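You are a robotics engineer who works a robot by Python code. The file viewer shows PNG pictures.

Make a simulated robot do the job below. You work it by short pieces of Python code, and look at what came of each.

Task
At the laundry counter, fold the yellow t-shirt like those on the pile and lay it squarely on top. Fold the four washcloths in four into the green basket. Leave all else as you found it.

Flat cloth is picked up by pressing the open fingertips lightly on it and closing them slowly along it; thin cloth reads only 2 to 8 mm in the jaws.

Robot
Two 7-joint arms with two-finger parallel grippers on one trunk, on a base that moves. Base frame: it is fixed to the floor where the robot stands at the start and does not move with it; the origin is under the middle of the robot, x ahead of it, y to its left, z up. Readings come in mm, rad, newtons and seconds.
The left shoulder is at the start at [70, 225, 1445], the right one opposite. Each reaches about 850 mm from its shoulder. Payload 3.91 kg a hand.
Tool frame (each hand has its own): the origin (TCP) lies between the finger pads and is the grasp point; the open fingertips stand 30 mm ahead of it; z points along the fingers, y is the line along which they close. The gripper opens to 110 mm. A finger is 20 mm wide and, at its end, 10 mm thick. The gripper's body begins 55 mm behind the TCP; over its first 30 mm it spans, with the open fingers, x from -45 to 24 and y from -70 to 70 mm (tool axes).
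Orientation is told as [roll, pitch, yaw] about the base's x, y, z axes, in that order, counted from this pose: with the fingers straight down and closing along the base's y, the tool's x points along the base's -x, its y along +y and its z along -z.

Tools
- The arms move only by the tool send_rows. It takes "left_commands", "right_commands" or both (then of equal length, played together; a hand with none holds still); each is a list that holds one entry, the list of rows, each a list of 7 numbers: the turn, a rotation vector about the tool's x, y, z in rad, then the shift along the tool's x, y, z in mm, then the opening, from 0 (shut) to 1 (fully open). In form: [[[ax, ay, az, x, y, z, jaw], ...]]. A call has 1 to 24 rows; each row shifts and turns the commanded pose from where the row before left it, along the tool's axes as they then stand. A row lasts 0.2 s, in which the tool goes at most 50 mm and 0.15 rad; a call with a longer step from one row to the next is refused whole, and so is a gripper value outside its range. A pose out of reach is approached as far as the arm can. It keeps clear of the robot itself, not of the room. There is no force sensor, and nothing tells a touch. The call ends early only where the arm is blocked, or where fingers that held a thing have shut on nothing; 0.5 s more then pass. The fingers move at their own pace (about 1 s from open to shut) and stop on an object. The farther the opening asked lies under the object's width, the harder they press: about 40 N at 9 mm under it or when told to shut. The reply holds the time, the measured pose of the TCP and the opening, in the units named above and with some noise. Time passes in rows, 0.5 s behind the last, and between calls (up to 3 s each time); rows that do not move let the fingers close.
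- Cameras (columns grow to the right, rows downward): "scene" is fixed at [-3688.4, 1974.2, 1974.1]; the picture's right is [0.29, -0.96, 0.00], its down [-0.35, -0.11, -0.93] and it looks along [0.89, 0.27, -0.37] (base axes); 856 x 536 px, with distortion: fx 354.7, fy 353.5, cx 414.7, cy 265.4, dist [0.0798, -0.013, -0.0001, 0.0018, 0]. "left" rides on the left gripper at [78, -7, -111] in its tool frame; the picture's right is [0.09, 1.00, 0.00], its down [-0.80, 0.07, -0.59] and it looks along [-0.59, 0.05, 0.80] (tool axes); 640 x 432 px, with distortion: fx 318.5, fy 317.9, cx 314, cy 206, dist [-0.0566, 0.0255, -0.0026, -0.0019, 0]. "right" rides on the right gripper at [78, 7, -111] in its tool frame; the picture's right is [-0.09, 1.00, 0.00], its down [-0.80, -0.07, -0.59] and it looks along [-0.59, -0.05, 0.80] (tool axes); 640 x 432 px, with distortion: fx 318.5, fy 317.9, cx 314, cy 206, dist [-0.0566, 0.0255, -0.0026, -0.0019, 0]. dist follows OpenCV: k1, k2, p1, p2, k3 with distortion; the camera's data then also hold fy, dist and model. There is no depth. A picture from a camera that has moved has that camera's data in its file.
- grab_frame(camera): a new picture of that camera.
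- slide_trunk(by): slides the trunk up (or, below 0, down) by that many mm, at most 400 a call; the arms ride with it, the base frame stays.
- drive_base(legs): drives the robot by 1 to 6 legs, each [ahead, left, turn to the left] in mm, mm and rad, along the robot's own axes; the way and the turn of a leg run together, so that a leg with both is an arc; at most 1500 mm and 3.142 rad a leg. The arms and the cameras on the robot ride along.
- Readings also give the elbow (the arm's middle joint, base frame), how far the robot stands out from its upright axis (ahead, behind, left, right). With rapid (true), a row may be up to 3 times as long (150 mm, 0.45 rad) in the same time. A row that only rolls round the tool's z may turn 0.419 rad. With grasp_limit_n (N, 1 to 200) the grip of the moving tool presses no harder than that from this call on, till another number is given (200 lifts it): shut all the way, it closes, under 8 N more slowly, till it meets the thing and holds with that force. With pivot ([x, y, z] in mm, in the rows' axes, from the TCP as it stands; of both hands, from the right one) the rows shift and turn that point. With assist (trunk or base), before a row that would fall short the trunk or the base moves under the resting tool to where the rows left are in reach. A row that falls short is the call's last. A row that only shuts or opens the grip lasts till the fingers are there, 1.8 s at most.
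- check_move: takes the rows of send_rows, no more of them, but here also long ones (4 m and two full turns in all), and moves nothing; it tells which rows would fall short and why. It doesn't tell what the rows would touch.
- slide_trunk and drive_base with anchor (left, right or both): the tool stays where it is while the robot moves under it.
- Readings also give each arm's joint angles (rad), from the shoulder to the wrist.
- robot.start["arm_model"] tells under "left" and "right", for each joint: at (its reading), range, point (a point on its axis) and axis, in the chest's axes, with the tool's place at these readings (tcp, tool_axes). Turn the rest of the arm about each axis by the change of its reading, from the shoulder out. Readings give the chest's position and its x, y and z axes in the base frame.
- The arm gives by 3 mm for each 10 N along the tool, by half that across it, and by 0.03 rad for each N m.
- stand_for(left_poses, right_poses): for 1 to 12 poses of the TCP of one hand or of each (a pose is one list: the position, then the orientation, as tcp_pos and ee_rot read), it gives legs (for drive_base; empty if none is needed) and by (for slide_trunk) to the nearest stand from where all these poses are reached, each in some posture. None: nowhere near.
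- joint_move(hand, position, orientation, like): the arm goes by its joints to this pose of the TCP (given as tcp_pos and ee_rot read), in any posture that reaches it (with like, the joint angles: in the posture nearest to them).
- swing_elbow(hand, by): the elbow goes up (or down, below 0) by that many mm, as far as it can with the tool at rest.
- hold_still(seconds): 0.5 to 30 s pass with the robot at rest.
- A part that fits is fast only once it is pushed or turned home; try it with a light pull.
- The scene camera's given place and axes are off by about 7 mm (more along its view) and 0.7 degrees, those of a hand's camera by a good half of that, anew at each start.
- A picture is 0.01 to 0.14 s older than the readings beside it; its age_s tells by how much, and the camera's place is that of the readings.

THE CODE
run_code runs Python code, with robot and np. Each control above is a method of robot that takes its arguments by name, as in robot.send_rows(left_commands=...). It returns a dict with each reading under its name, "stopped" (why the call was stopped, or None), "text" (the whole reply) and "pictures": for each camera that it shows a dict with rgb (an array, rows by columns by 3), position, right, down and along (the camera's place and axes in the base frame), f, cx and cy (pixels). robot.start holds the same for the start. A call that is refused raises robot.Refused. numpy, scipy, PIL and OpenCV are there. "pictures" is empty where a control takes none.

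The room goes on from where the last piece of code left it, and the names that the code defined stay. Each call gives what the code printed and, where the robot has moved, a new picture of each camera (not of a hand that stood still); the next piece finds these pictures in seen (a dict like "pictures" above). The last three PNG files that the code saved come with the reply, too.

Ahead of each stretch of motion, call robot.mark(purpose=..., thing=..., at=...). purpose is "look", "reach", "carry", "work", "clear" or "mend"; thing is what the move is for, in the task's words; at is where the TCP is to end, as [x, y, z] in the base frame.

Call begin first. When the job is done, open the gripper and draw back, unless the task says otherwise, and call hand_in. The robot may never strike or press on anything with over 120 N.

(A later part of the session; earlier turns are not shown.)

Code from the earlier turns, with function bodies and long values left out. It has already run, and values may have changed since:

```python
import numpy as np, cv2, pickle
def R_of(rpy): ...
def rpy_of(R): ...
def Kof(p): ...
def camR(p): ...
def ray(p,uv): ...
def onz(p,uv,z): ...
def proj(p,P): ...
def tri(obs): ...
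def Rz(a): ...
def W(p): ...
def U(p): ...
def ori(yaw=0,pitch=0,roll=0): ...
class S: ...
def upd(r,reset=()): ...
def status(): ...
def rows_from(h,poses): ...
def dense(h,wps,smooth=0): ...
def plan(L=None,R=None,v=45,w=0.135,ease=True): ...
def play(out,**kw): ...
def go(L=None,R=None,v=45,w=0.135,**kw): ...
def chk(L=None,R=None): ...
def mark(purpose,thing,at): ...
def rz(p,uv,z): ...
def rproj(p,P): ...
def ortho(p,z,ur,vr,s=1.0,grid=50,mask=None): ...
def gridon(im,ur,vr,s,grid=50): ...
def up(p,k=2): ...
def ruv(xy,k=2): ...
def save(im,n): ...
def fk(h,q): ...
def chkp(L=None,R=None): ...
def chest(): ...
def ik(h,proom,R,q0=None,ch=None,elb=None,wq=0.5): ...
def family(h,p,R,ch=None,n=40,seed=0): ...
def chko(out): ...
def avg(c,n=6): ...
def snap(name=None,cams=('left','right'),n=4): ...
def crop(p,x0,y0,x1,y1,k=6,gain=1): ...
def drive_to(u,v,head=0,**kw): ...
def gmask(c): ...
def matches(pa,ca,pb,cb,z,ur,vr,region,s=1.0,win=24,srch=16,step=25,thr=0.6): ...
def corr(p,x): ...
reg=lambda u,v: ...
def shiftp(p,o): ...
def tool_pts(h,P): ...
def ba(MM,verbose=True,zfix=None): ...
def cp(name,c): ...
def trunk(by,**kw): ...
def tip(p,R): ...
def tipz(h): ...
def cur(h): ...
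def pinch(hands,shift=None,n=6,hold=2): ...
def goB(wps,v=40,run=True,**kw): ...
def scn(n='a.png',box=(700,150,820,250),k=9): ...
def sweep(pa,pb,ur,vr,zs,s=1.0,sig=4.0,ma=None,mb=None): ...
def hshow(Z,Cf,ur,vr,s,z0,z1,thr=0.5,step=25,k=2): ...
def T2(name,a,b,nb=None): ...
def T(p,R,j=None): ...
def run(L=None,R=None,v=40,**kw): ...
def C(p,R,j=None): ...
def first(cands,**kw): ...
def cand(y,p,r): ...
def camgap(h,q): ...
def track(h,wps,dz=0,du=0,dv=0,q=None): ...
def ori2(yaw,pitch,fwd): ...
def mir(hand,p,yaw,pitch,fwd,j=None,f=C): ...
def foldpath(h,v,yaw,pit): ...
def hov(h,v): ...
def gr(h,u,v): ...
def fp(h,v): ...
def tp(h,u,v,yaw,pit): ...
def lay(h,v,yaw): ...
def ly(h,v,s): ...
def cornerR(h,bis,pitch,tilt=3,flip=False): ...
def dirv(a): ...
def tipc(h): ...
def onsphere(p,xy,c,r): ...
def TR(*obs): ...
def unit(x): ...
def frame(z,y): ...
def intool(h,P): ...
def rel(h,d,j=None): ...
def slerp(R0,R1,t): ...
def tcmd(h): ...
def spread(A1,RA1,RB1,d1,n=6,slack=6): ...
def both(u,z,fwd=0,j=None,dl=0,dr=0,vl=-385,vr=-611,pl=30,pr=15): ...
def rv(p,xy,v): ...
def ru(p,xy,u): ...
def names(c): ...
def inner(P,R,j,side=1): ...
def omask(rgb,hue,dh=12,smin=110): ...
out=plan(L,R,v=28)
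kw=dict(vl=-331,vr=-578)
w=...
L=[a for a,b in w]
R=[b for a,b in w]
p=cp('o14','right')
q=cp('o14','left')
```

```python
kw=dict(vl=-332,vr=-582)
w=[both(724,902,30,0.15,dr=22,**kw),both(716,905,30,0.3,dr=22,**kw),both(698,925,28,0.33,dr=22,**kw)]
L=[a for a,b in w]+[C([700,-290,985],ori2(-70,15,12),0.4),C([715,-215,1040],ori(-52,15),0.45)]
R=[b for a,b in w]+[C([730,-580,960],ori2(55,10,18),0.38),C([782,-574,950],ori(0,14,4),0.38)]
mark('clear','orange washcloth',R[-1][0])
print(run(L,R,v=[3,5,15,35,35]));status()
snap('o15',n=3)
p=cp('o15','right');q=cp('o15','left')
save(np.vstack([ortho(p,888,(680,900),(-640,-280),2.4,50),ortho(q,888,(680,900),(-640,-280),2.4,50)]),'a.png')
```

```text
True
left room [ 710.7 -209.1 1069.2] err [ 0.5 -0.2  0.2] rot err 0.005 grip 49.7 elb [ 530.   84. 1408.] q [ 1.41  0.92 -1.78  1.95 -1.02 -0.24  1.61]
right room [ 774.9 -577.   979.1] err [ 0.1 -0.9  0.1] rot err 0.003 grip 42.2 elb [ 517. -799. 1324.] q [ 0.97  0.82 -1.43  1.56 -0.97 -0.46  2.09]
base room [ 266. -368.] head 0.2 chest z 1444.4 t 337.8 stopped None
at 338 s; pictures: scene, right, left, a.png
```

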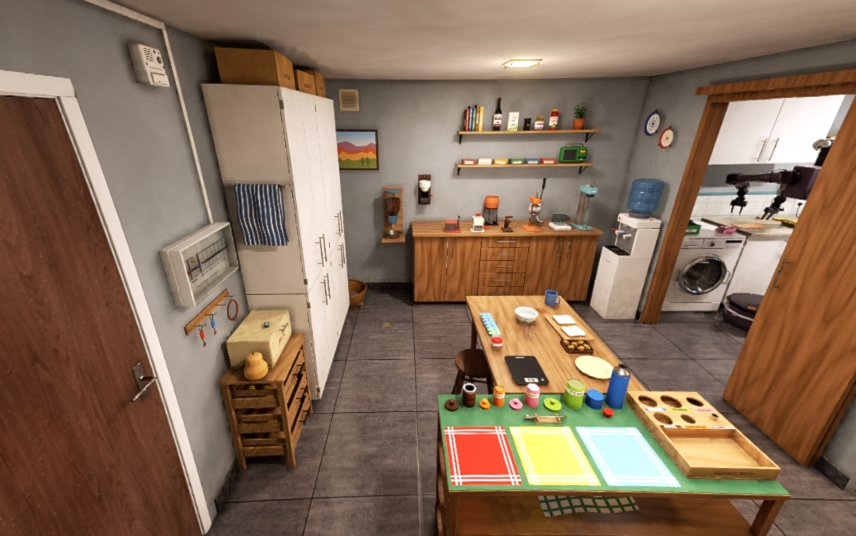

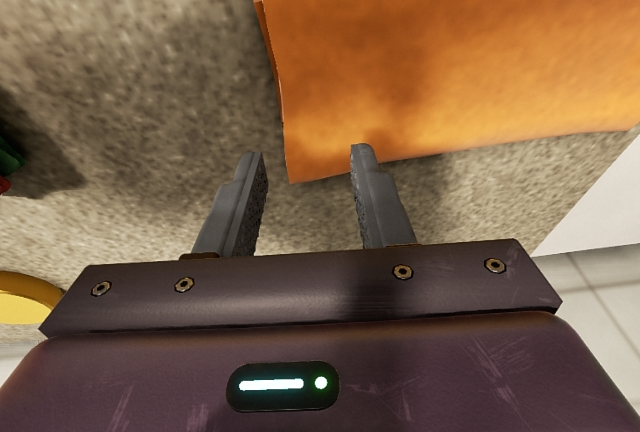

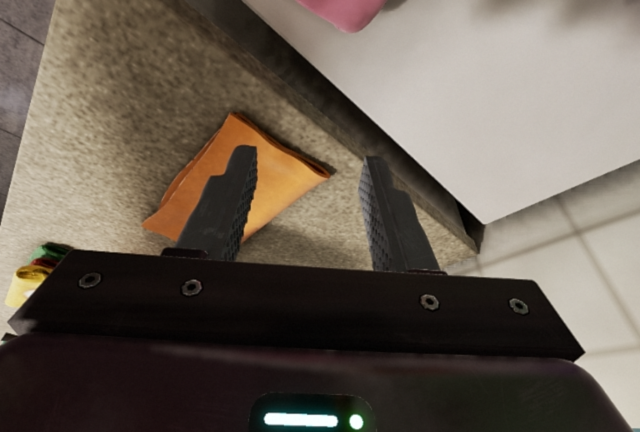

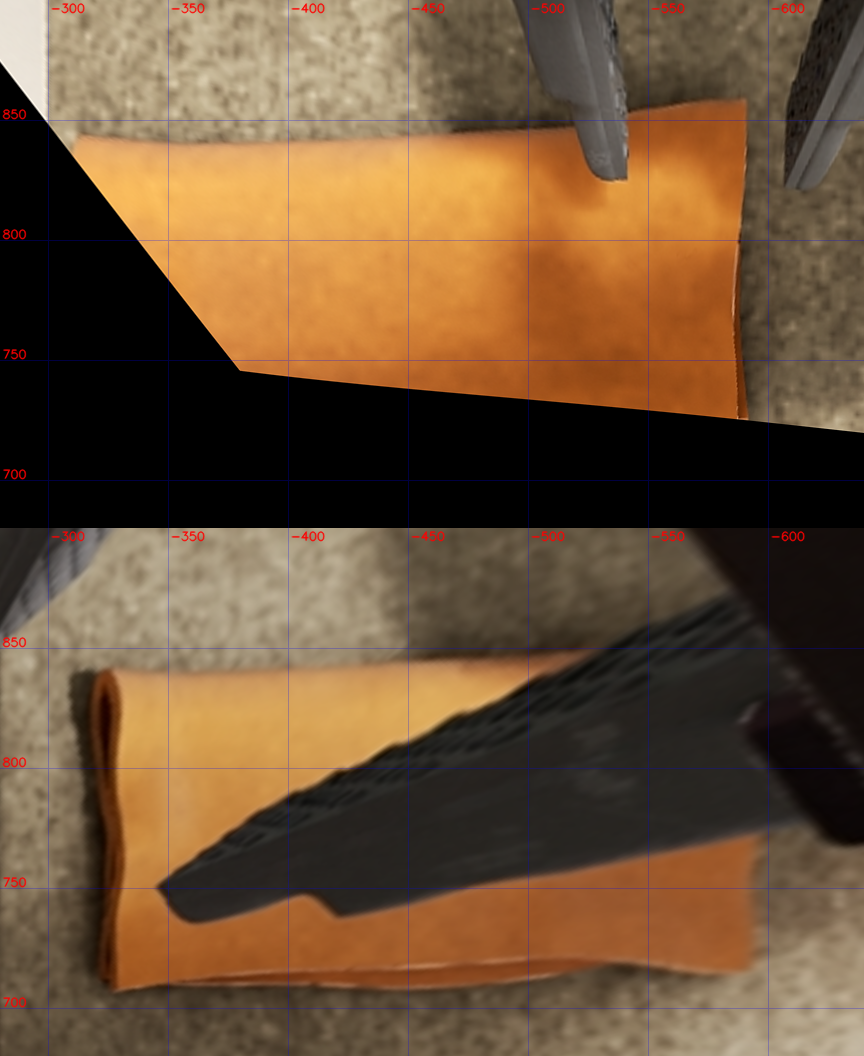

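```python
def fold2(u0,v0,u1,vend,pit):
    "from the pinched end (tip at u0,v0) to tip (u1,vend)"
    pts=[(0.05,920,4),(0.22,958,0),(0.49,972,-5),(0.735,960,-10),(0.915,931,-14),(1,906,-16)]
    return [C([u0+(u1-u0)*t,v0+(vend-v0)*t,z+10*np.sin(np.radians(pit))*0.7],ori(0,pit,r)) for t,z,r in pts]
def rel2(u1,vend,pit):
    dz=10*np.sin(np.radians(pit))
    return [C([u1,vend+6,904+dz],ori(0,pit,-15),0.2),C([u1,vend+15,904+dz],ori(0,pit,-12),0.33),C([u1,vend+40,904+dz],ori(0,pit,-6),0.33),C([u1,vend+50,920],ori(0,pit,0),0.33),C([u1-8,vend+30,950],ori(0,pit,8),0.33)]
Rg=ori(0,14,6)
R=[C([786,-572,905],Rg,0.38),C([786,-572,884.5],Rg,0.38)]
full=R+[C([786,-555,884],Rg,0.38)]+fold2(786,-555,776,-362,14)
track('right',full+rel2(776,-362,14))
for k in(len(full),len(full)+5):
    out=plan(None,(full+rel2(776,-362,14))[:k],v=48,w=0.14,ease=False);print(len(out['right']),chko(out)[:200])
```

```text
right [ 779. -575.  934.] [ 0.92  0.76 -1.47  1.4  -0.84 -0.41  1.98] err 0.0 elb [ 251. -417. -138.] cam 176
   right [ 779. -575.  913.] [ 0.9   0.72 -1.49  1.34 -0.79 -0.4   1.94] err 0.0 elb [ 252. -410. -146.] cam 176
   right [ 779. -558.  913.] [ 0.9   0.69 -1.49  1.34 -0.79 -0.42  1.97] err 0.0 elb [ 257. -401. -150.] cam 176
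   right [ 778. -547.  951.] [ 0.95  0.7  -1.46  1.44 -0.92 -0.49  2.07] err 0.0 elb [ 263. -405. -138.] cam 178
   right [ 777. -513.  989.] [ 1.01  0.61 -1.44  1.49 -1.12 -0.6   2.26] err 0.0 elb [ 285. -382. -132.] cam 180
   right [ 774. -458. 1003.] [ 1.06  0.4  -1.45  1.4  -1.3  -0.69  2.46] err 0.0 elb [ 314. -326. -135.] cam 183
   right [ 772. -408.  990.] [ 1.07  0.17 -1.49  1.2  -1.37 -0.75  2.55] err 0.0 elb [ 328. -258. -142.] cam 184
   right [ 770. -371.  961.] [ 1.04 -0.03 -1.54  0.93 -1.32 -0.79  2.51] err 0.0 elb [ 323. -197. -150.] cam 183
   right [ 769. -354.  936.] [ 1.01 -0.16 -1.58  0.73 -1.23 -0.79  2.44] err 0.0 elb [ 313. -160. -155.] cam 182
   right [ 769. -348.  935.] [ 1.01 -0.16 -1.58  0.73 -1.22 -0.78  2.42] err 0.0 elb [ 313. -159. -156.] cam 182
   right [ 769. -341.  935.] [ 1.01 -0.13 -1.58  0.78 -1.18 -0.75  2.41] err 0.0 elb [ 314. -168. -157.] cam 182
   right [ 769. -319.  935.] [ 1.   -0.1  -1.57  0.84 -1.11 -0.7   2.38] err 0.0 elb [ 315. -177. -158.] cam 182
   right [ 769. -312.  949.] [ 1.01 -0.01 -1.54  0.98 -1.07 -0.66  2.37] err 0.0 elb [ 319. -204. -158.] cam 182
   right [ 761. -336.  979.] [ 1.01  0.22 -1.49  1.29 -1.04 -0.61  2.37] err 0.0 elb [ 317. -272. -156.] cam 182
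12 every row is in reach
17 every row is in reach
at 338 s; pictures: scene
```

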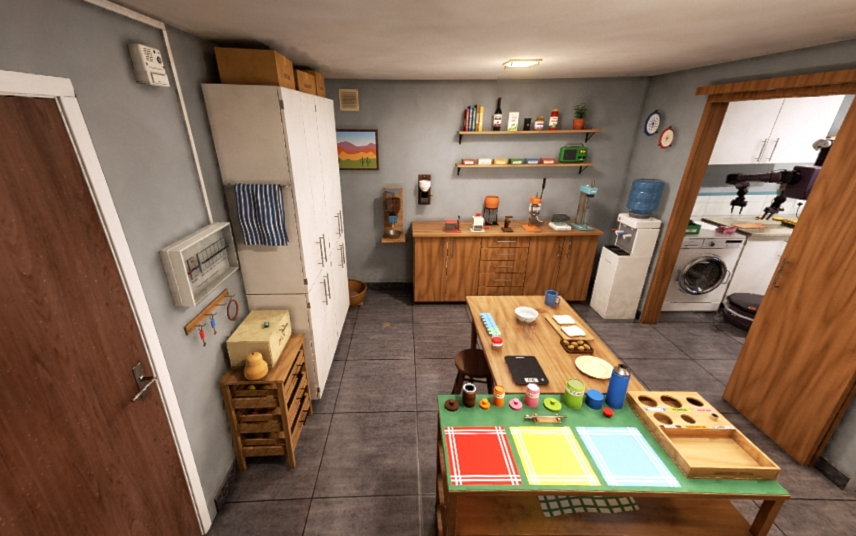

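```python
R=[C([790,-572,905],Rg,0.38),C([790,-572,884],Rg,0.38)]
mark('reach','orange washcloth',R[-1][0])
print(run(None,R,v=[30,10]));print(tipc('right'))
snap('o16',('right',),n=1)
mark('work','orange washcloth',cur('right')+[0,17,0])
pinch(['right'],{'right':[0,17,-0.5]},7);status();print(tipc('right'))
snap('o17',('right',),n=2)
save(np.hstack([crop(cp('o16','right'),400,320,960,864,3),crop(cp('o17','right'),400,320,960,864,3)]),'a.png')
```

```text
True
[ 790.11319358 -572.10278143  884.95103985]
left room [ 710.7 -209.3 1069.6] err [ 0.5 -0.4  0.6] rot err 0.005 grip 49.7 elb [ 530.   84. 1408.] q [ 1.41  0.92 -1.78  1.94 -1.02 -0.24  1.61]
right room [ 783.8 -559.9  915.1] err [ 1.  -1.8  2.7] rot err 0.007 grip 7.8 elb [ 524. -770. 1292.] q [ 0.88  0.7  -1.45  1.34 -0.8  -0.44  1.96]
base room [ 266. -368.] head 0.2 chest z 1444.5 t 341.0 stopped None
[ 791.16320302 -556.84744802  886.17197123]
at 341 s; pictures: scene, right, a.png
```

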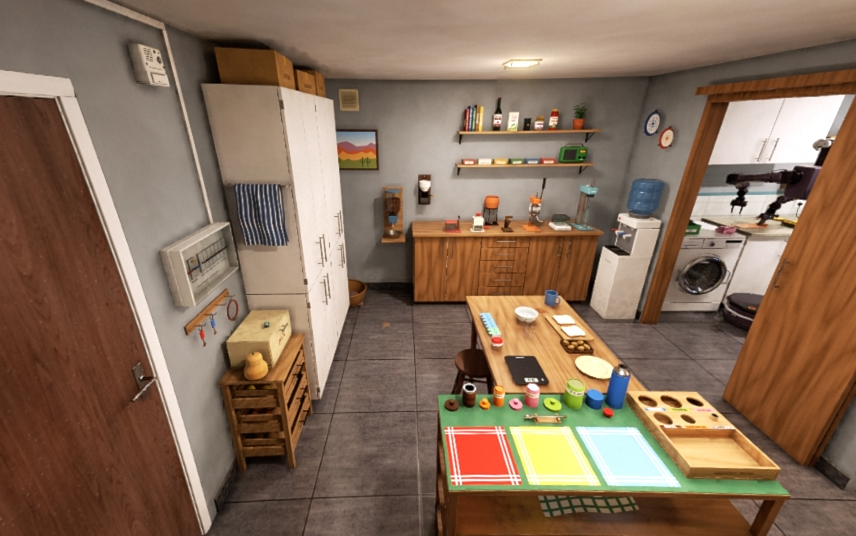

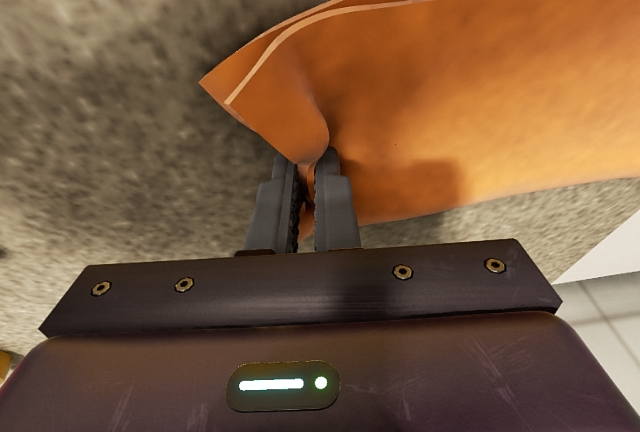

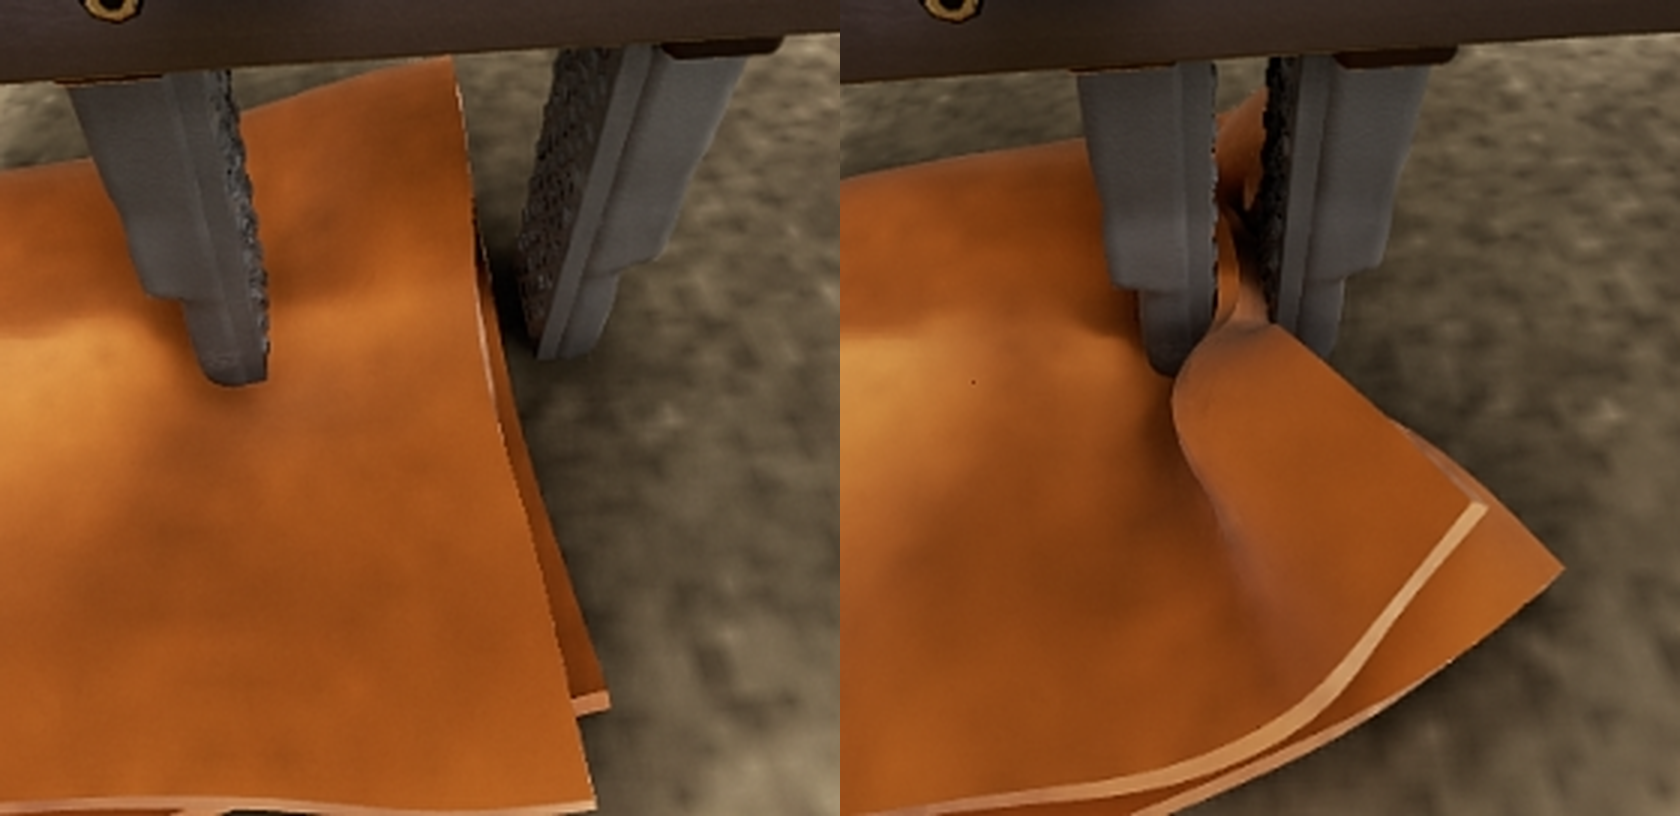

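```python
R=fold2(790,-555,780,-362,14)
l0=tcmd('left');Rl=S.cmd['left'][1];l1=np.array([650,-95,1050.])
L=[C(l0+(l1-l0)*t,slerp(Rl,ori(-20,8),t),0.45) for t in(0.15,0.45,0.8,1,1,1)]
mark('work','orange washcloth',R[-1][0])
print(run(L,R,v=26));status();print(tipc('right'))
snap('o18',n=3)
save(up(cp('o18','right')),'a.png');save(up(cp('o18','left')),'b.png')
```

```text
True
left room [ 646.5  -93.9 1080.2] err [ 0.4 -0.3  0.5] rot err 0.001 grip 49.7 elb [ 443.  138. 1424.] q [ 1.43  1.26 -1.79  2.15 -1.16 -0.3   2.05]
right room [ 773.1 -354.7  935.4] err [ 0.1 -1.  -0.3] rot err 0.004 grip 7.3 elb [ 585. -532. 1286.] q [ 1.01 -0.13 -1.57  0.76 -1.24 -0.8   2.44]
base room [ 266. -368.] head 0.2 chest z 1443.7 t 344.7 stopped None
[ 780.20978657 -363.05010266  907.45848417]
at 345 s; pictures: scene, right, left, a.png, b.png
```

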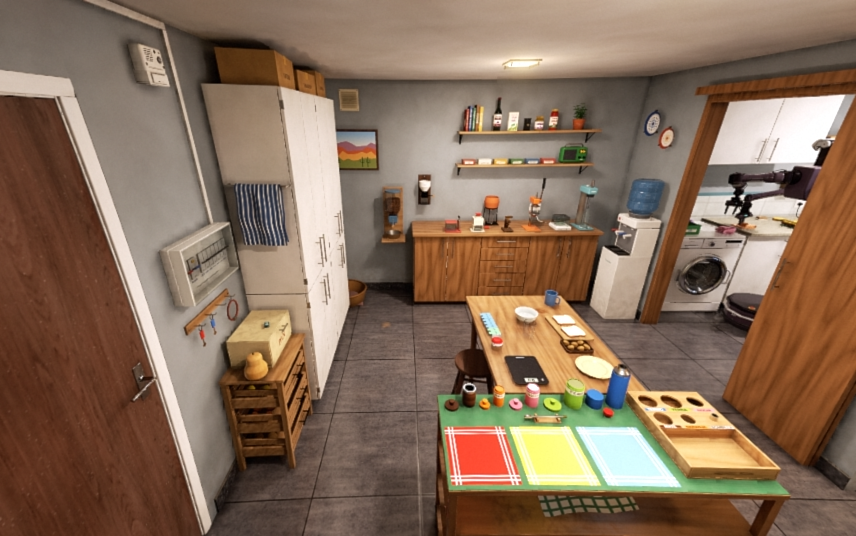

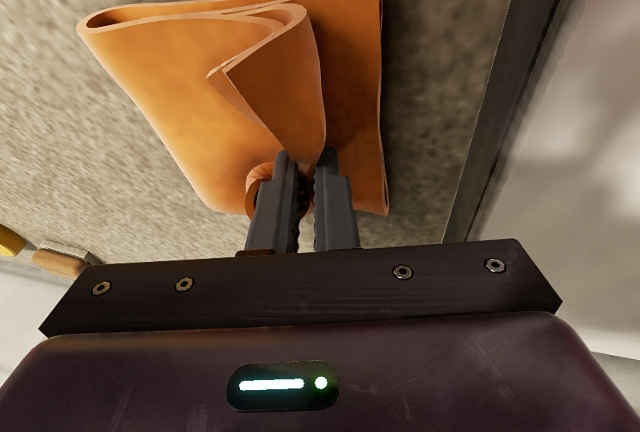

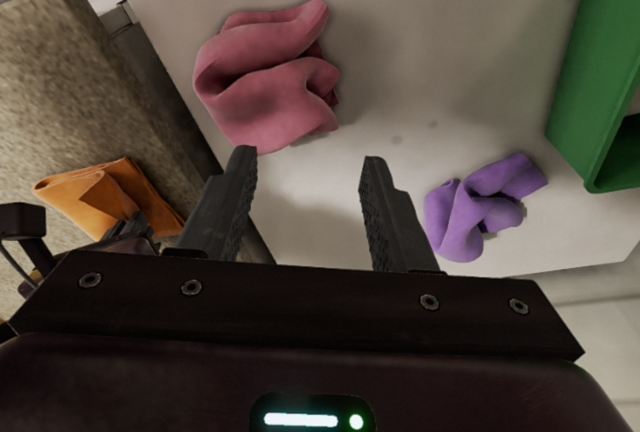

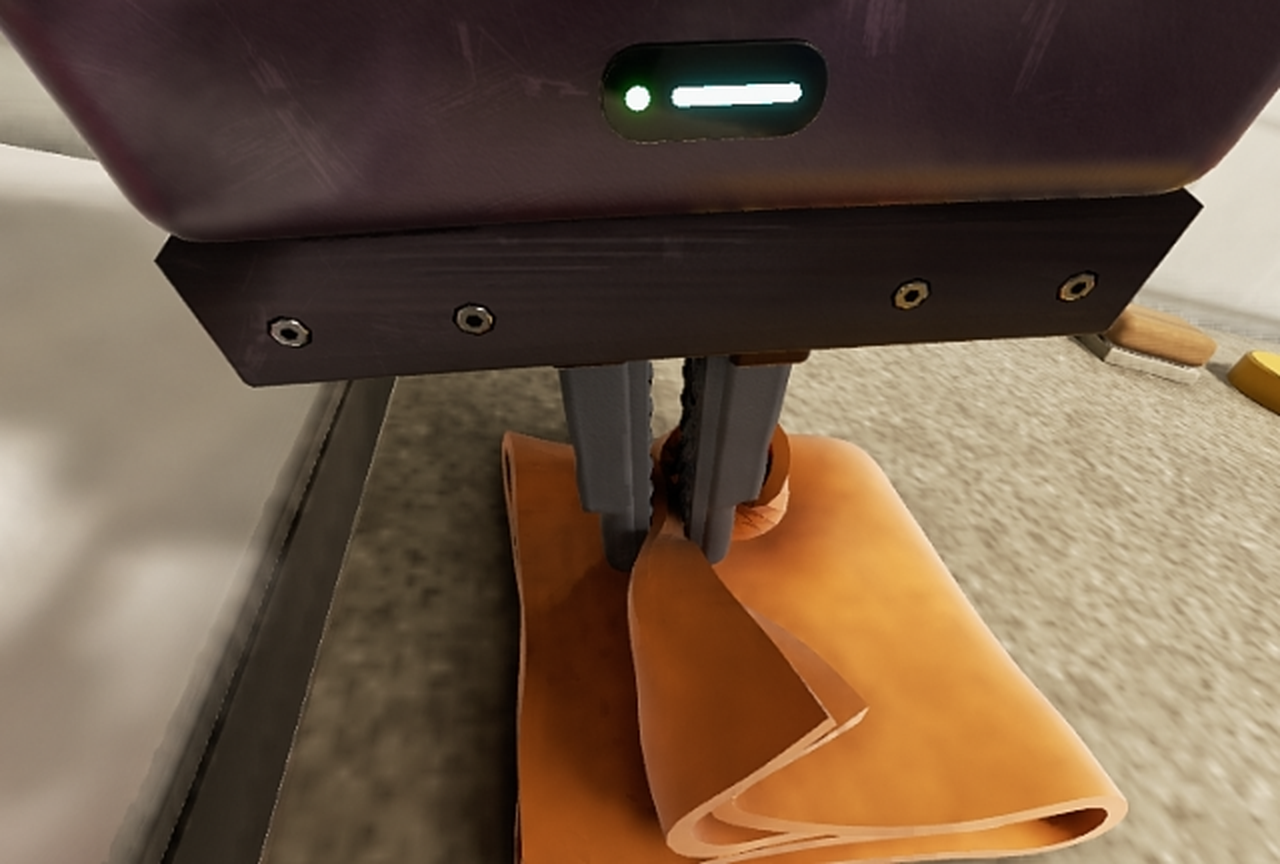

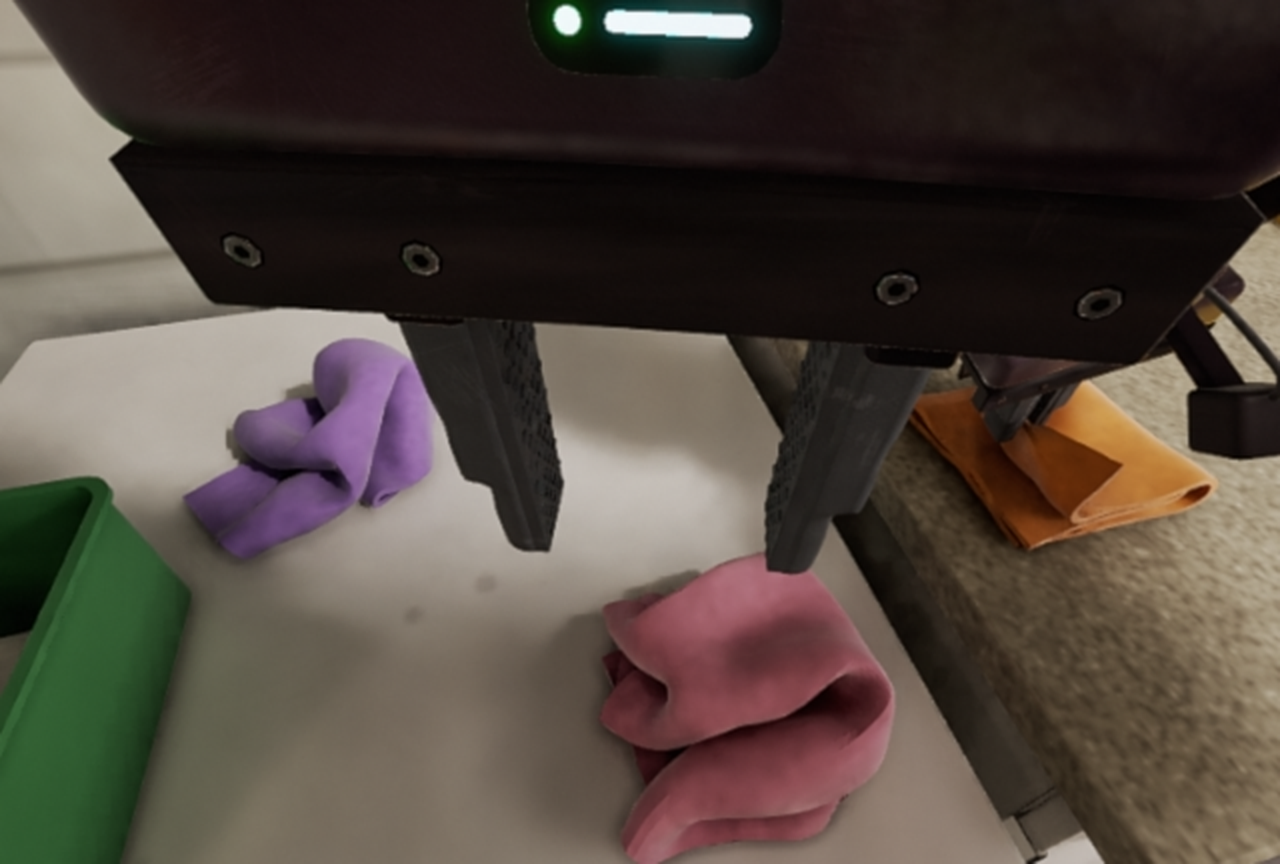

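```python
print(T2('o18',(1121,464),(865,712)),T2('o18',(1072,520),(668,840)),T2('o18',(1216,484),(1127,808)))
p=cp('o18','right');print(rz(p,ruv((520,700)),886),rz(p,ruv((505,440)),890))
```

```text
(array([ 725.2, -388.6,  920.1]), 1.3) (array([ 711.5, -353.6,  899.6]), 0.6) (array([ 708.7, -450.7,  906.4]), 0.8)
[[ 747.21885528 -329.64174672  886.        ]] [[ 834.80718624 -324.43604197  890.        ]]
at 345 s; pictures: none, as the robot has not moved
```

```python
R=[C([779,-359,907],ori(0,14,-16),0.2),C([776,-353,907],ori(0,14,-13),0.36)]
mark('clear','orange washcloth',R[-1][0])
print(run(None,R,v=[2,3]));status()
snap('o19',n=2)
save(np.hstack([crop(cp('o19','right'),440,380,1160,864,3),crop(cp('o19','left'),880,360,1240,602,6)]),'a.png')
```

```text
True
left room [ 646.4  -94.1 1080.2] err [ 0.3 -0.5  0.5] rot err 0.001 grip 49.7 elb [ 443.  138. 1424.] q [ 1.43  1.26 -1.79  2.15 -1.16 -0.3   2.05]
right room [ 768.5 -347.   935.3] err [-0.4 -0.8 -0.1] rot err 0.002 grip 40.0 elb [ 585. -543. 1284.] q [ 1.   -0.1  -1.56  0.83 -1.22 -0.79  2.44]
base room [ 266. -368.] head 0.2 chest z 1443.7 t 346.0 stopped None
at 346 s; pictures: scene, right
```

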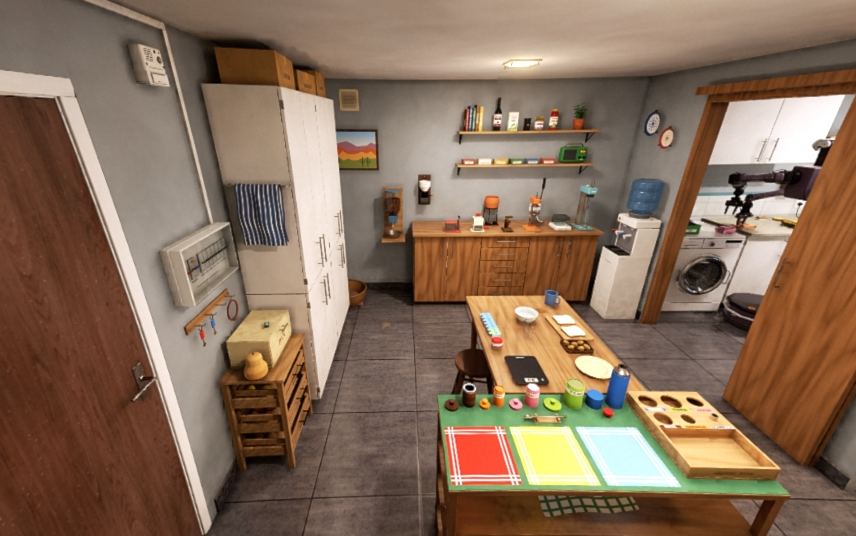

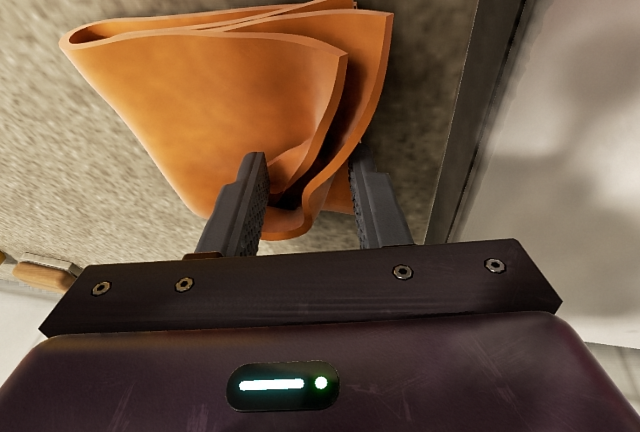

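```python
R=[C([778,-326,906],ori(0,14,-6),0.36),C([778,-312,920],ori(0,14,0),0.36),C([768,-335,955],ori(0,14,8),0.36),C([745,-480,1000],ori(15,18,8),0.36),C([715,-600,1035],ori(50,35,3),0.36),C([695,-650,1042],ori(62,48,0),0.36),C([695,-655,1042],ori(64,50,0),0.36)]
l0=tcmd('left');Rl=S.cmd['left'][1]
Rg=ori(0,18,10)
L=[C(l0,Rl,0.45)]*3+[C([690,-160,1040],ori(-14,12,0),0.45),C([745,-300,995],ori(-5,16,4),0.45),C([775,-405,945],ori(0,18,8),0.45),C([780,-428,922],Rg,0.45)]
out=plan(L,R,v=[12,20,30,45,45,40,25]);print(len(out['left']),chko(out)[:300])
o2=plan(L+[C([780,-434,888],Rg,0.45)],R+R[-1:],v=48,w=0.14,ease=False);print(len(o2['left']),chko(o2)[:300])
```

```text
20 every row is in reach
17 every row is in reach
at 346 s; pictures: scene
```

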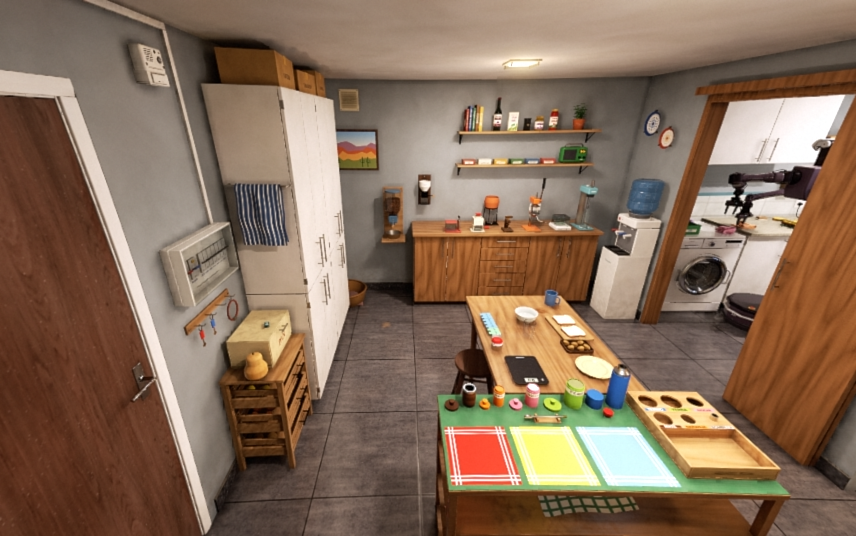

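```python
mark('reach','orange washcloth',L[-1][0])
play(out);status();print(tipc('left'))
snap('o20',n=3)
p=cp('o20','left')
save(ortho(p,894,(670,900),(-520,-280),3.5,25),'d.png')
```

```text
left room [ 772.  -433.8  950.5] err [ 1.2 -0.6  0.4] rot err 0.002 grip 49.7 elb [ 594. -226. 1315.] q [ 1.12 -0.22 -1.8   0.81 -1.16 -0.59  2.62]
right room [ 684.3 -676.3 1060.9] err [-0.6 -0.7 -0.4] rot err 0.004 grip 40.0 elb [ 363. -891. 1422.] q [ 0.88  1.52 -1.56  1.82 -0.33  0.48  0.78]
base room [ 266. -368.] head 0.2 chest z 1443.9 t 351.3 stopped None
[ 781.1563487  -428.52700849  922.40761059]
at 351 s; pictures: scene, right, left, d.png
```

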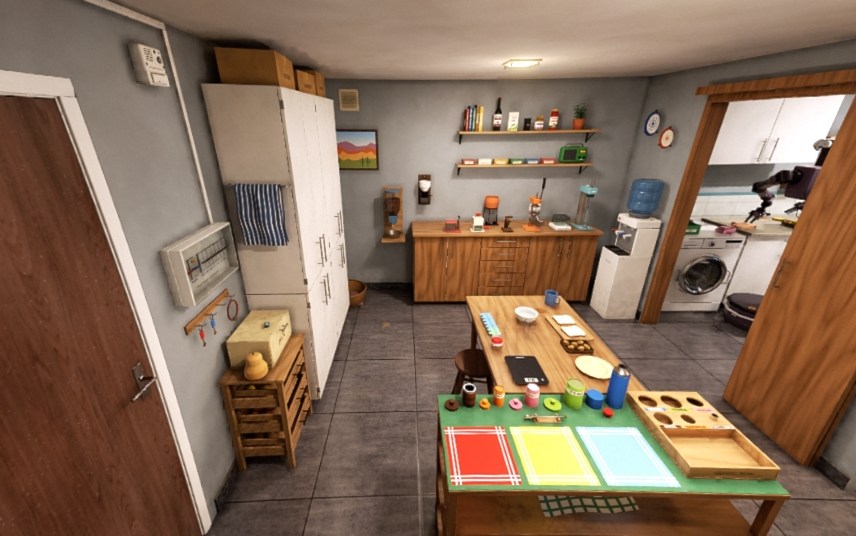

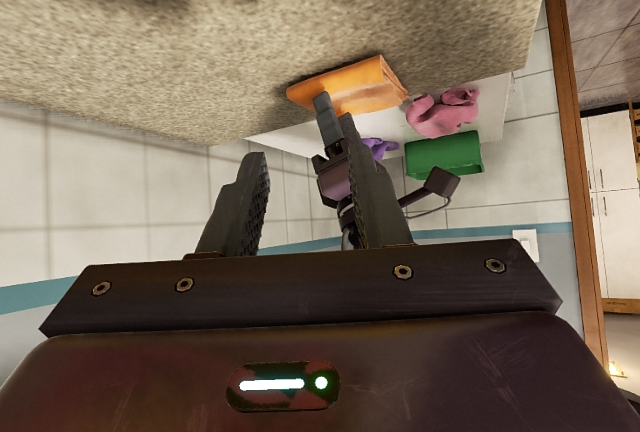

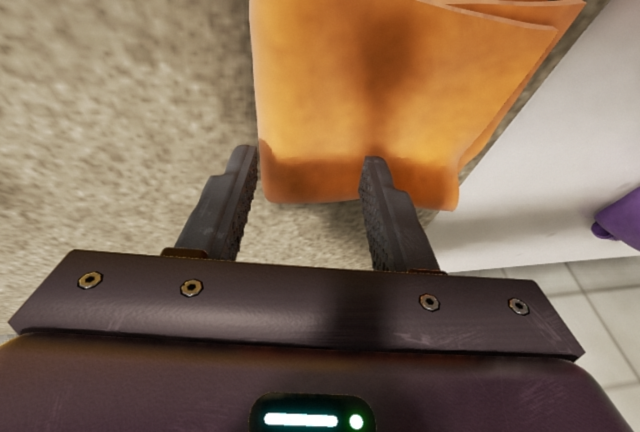

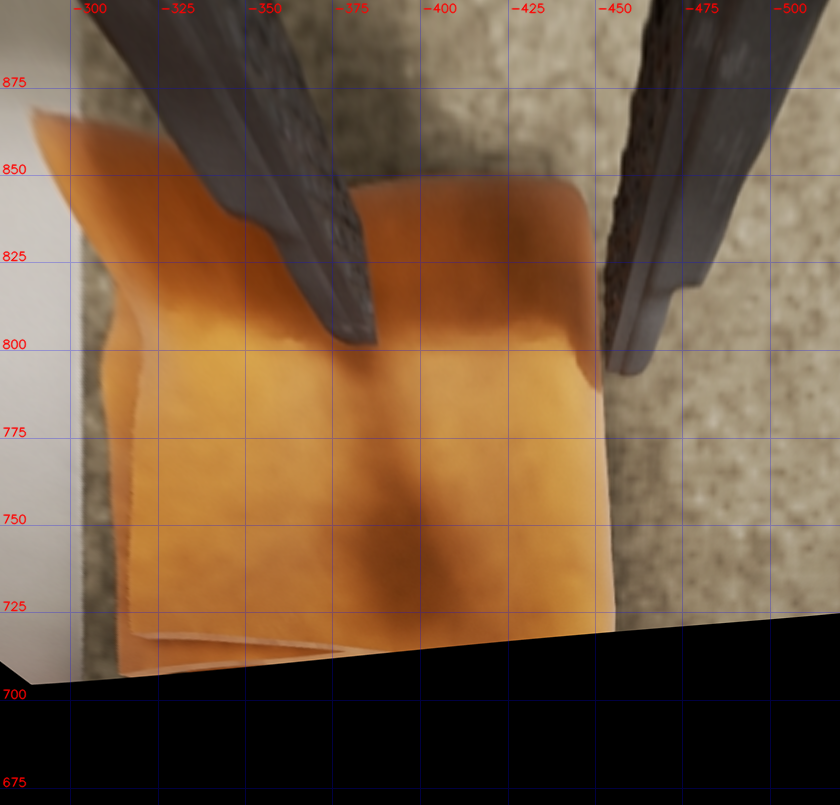

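```python
print(run([C([781,-432,888.5],Rg,0.45)],None,v=12));print(tipc('left'))
mark('carry','orange washcloth',[718,258,1120])
pinch(['left'],{'left':[0,13,1.5]},7);status();print(tipc('left'))
snap('o21',n=2)
save(np.hstack([crop(cp('o21','left'),140,320,900,864,3),crop(cp('o21','right'),420,520,740,792,6)]),'e.png')
```

```text
True
[ 782.48244931 -432.26672607  890.02781909]
left room [ 773.2 -426.8  921.3] err [ 1.3 -2.6  3.2] rot err 0.008 grip 10.1 elb [ 582. -223. 1293.] q [ 1.03 -0.2  -1.74  0.74 -1.06 -0.66  2.48]
right room [ 684.3 -676.4 1061.1] err [-0.7 -0.8 -0.2] rot err 0.004 grip 40.0 elb [ 363. -891. 1422.] q [ 0.88  1.52 -1.56  1.82 -0.33  0.48  0.78]
base room [ 266. -368.] head 0.2 chest z 1444.6 t 354.5 stopped None
[ 782.50535248 -421.66536523  893.24758619]
at 354 s; pictures: scene, left
```

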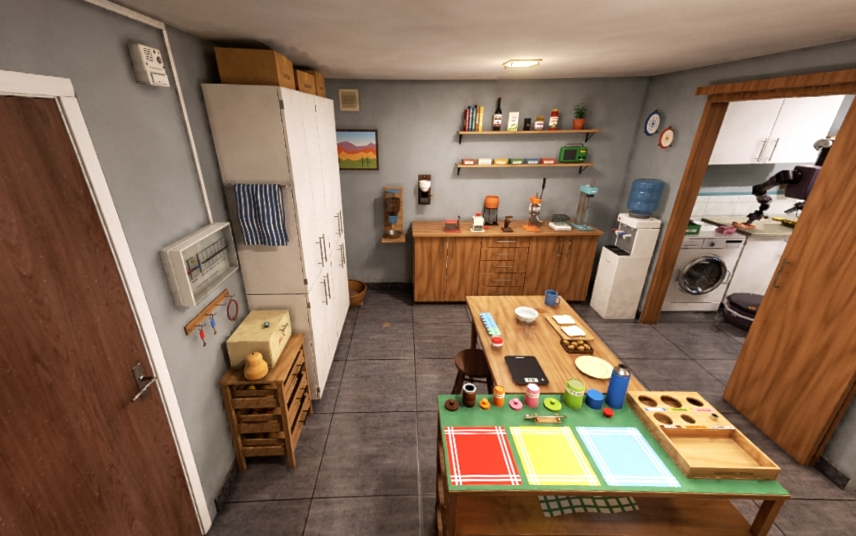

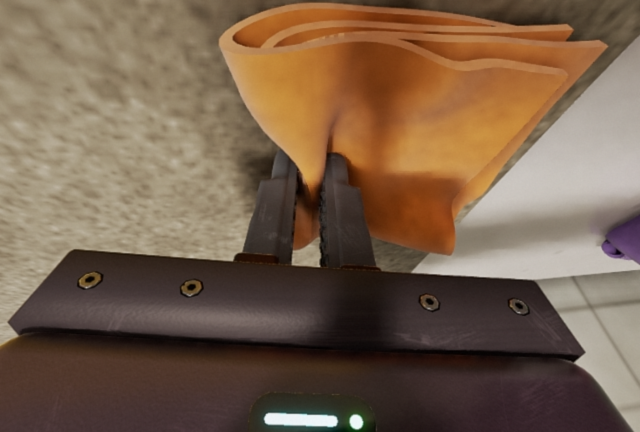

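```python
L=[C([781,-410,925],ori(0,18,7)),C([772,-370,985],ori(0,17,2)),C([755,-310,1055],ori(0,16,0)),C([735,-150,1090],ori(3,16,0)),C([728,110,1095],ori(2,16,3)),C([729,255,1085],ori(0,16,10)),C([730,282,1045],ori(0,16,13))]
print(run(L,None,v=[15,28,35,42,42,32,20]));status()
snap('o22',('left',),n=1)
save(np.clip(up(cp('o22','left'))*1.3,0,255).astype(np.uint8),'a.png')
```

```text
True
left room [ 721.1  274.7 1074.8] err [-0.8 -0.6  1.7] rot err 0.003 grip 9.1 elb [ 388.  153. 1431.] q [ 1.42  1.46 -1.81  1.29 -0.88 -0.1   1.45]
right room [ 684.6 -674.8 1061.5] err [-0.3  0.9  0.2] rot err 0.005 grip 40.0 elb [ 363. -891. 1421.] q [ 0.88  1.52 -1.56  1.81 -0.33  0.48  0.78]
base room [ 266. -368.] head 0.2 chest z 1443.6 t 362.0 stopped None
at 363 s; pictures: scene, left, a.png
```

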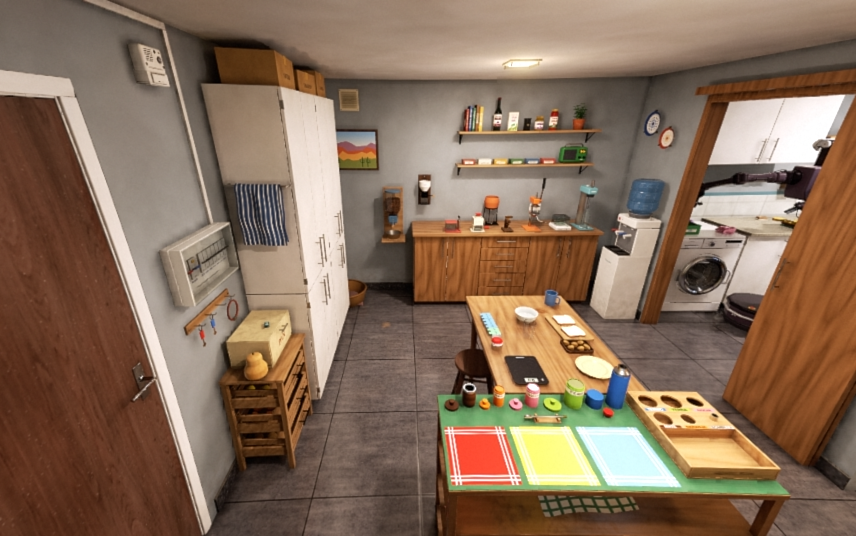

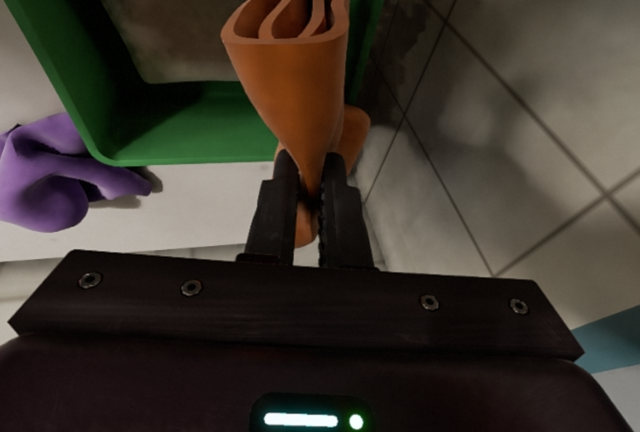

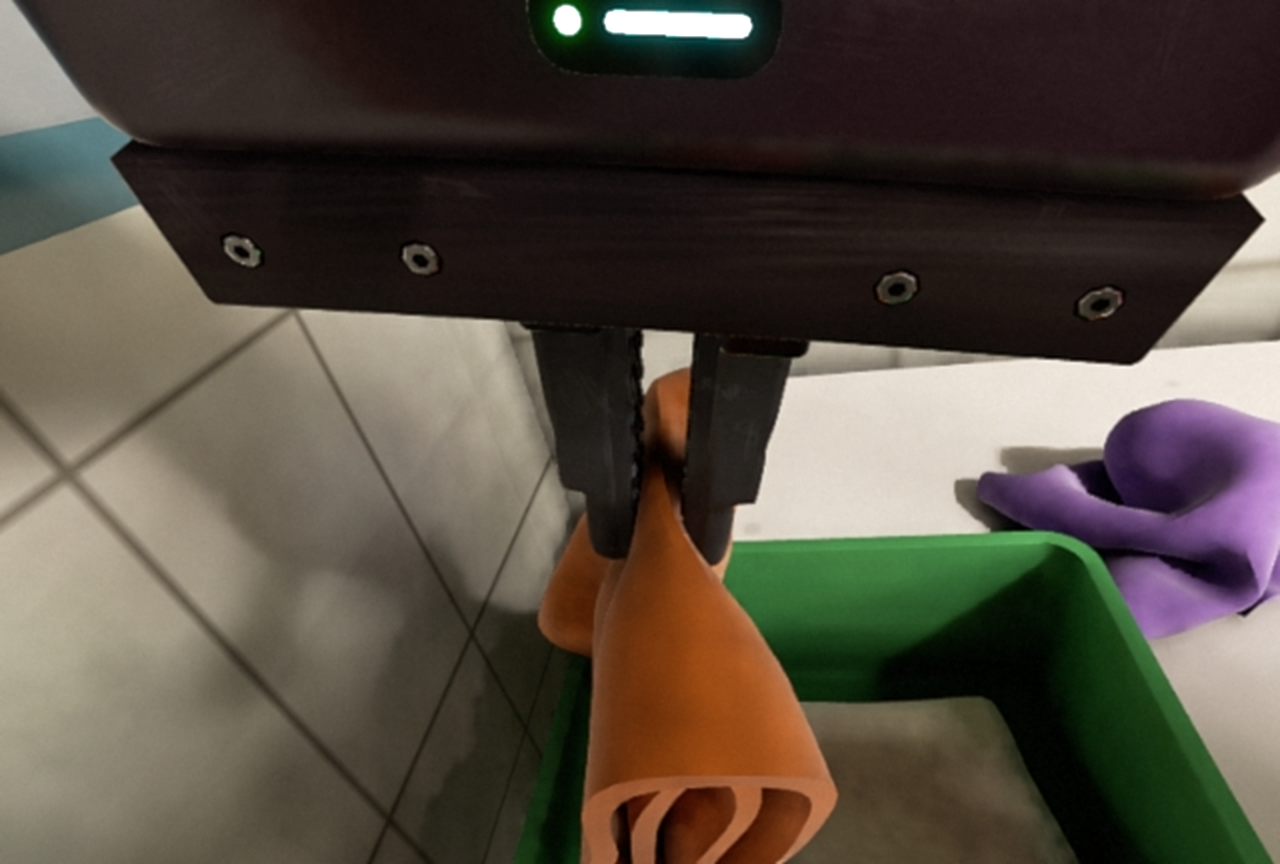

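```python
p=cp('o22','left')
for z in(935,945,955): print(z,[rz(p,ruv(xy),z)[0].round(0) for xy in[(542,622),(585,655),(733,510)]])
print([rz(p,ruv(xy),942)[0].round(0) for xy in[(568,670),(517,860),(1060,535)]])
save(np.clip(crop(p,440,440,840,864,5)*1.5,0,255).astype(np.uint8),'a.png')
```

```text
935 [array([789., 365., 935.]), array([772., 340., 935.]), array([859., 283., 935.])]
945 [array([781., 359., 945.]), array([765., 336., 945.]), array([848., 281., 945.])]
955 [array([773., 354., 955.]), array([758., 331., 955.]), array([837., 279., 955.])]
[array([760., 343., 942.]), array([690., 341., 942.]), array([828., 145., 942.])]
at 363 s; pictures: a.png
```

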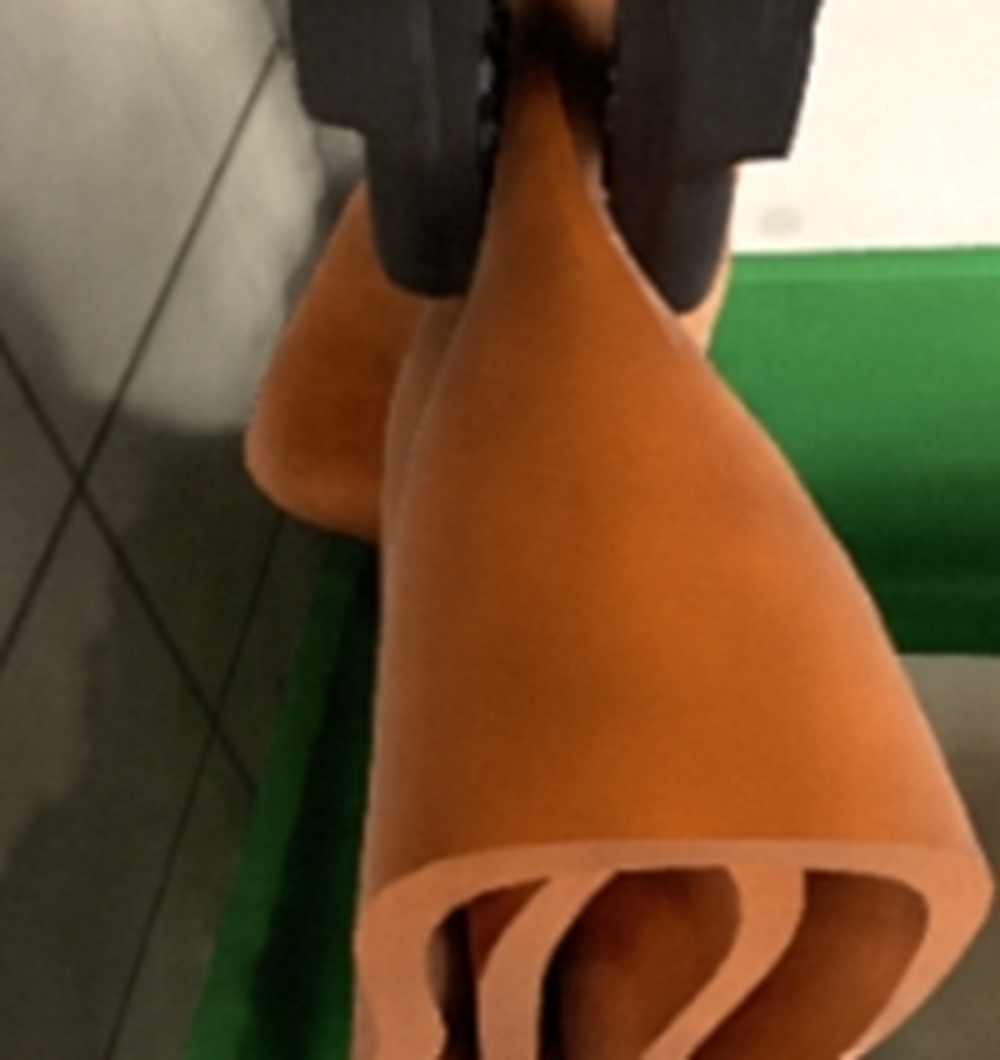

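```python
L=[C([729,250,1052],ori(0,16,9)),C([729,255,1020],ori(0,16,10)),C([729,280,998],ori(0,16,13)),C([729,268,972],ori(0,16,14)),C([729,242,940],ori(0,16,13)),C([729,220,913],ori(0,15,10)),C([729,209,900],ori(0,14,8))]
mark('carry','orange washcloth',L[-1][0])
print(run(L,None,v=[16,18,16,16,20,18,10]));status()
snap('o23',('left',),n=2)
save(np.clip(up(cp('o23','left'))*1.5,0,255).astype(np.uint8),'a.png')
```

```text
True
left room [721.7 203.7 930.4] err [-0.1 -1.1  1.6] rot err 0.008 grip 9.1 elb [ 446.  130. 1378.] q [ 1.08  1.19 -1.85  1.14 -0.58 -0.04  1.63]
right room [ 684.6 -675.1 1061.4] err [-0.3  0.6  0.1] rot err 0.005 grip 40.0 elb [ 363. -891. 1421.] q [ 0.88  1.52 -1.56  1.82 -0.33  0.48  0.78]
base room [ 266. -368.] head 0.2 chest z 1443.6 t 366.4 stopped None
at 367 s; pictures: scene, left, a.png
```

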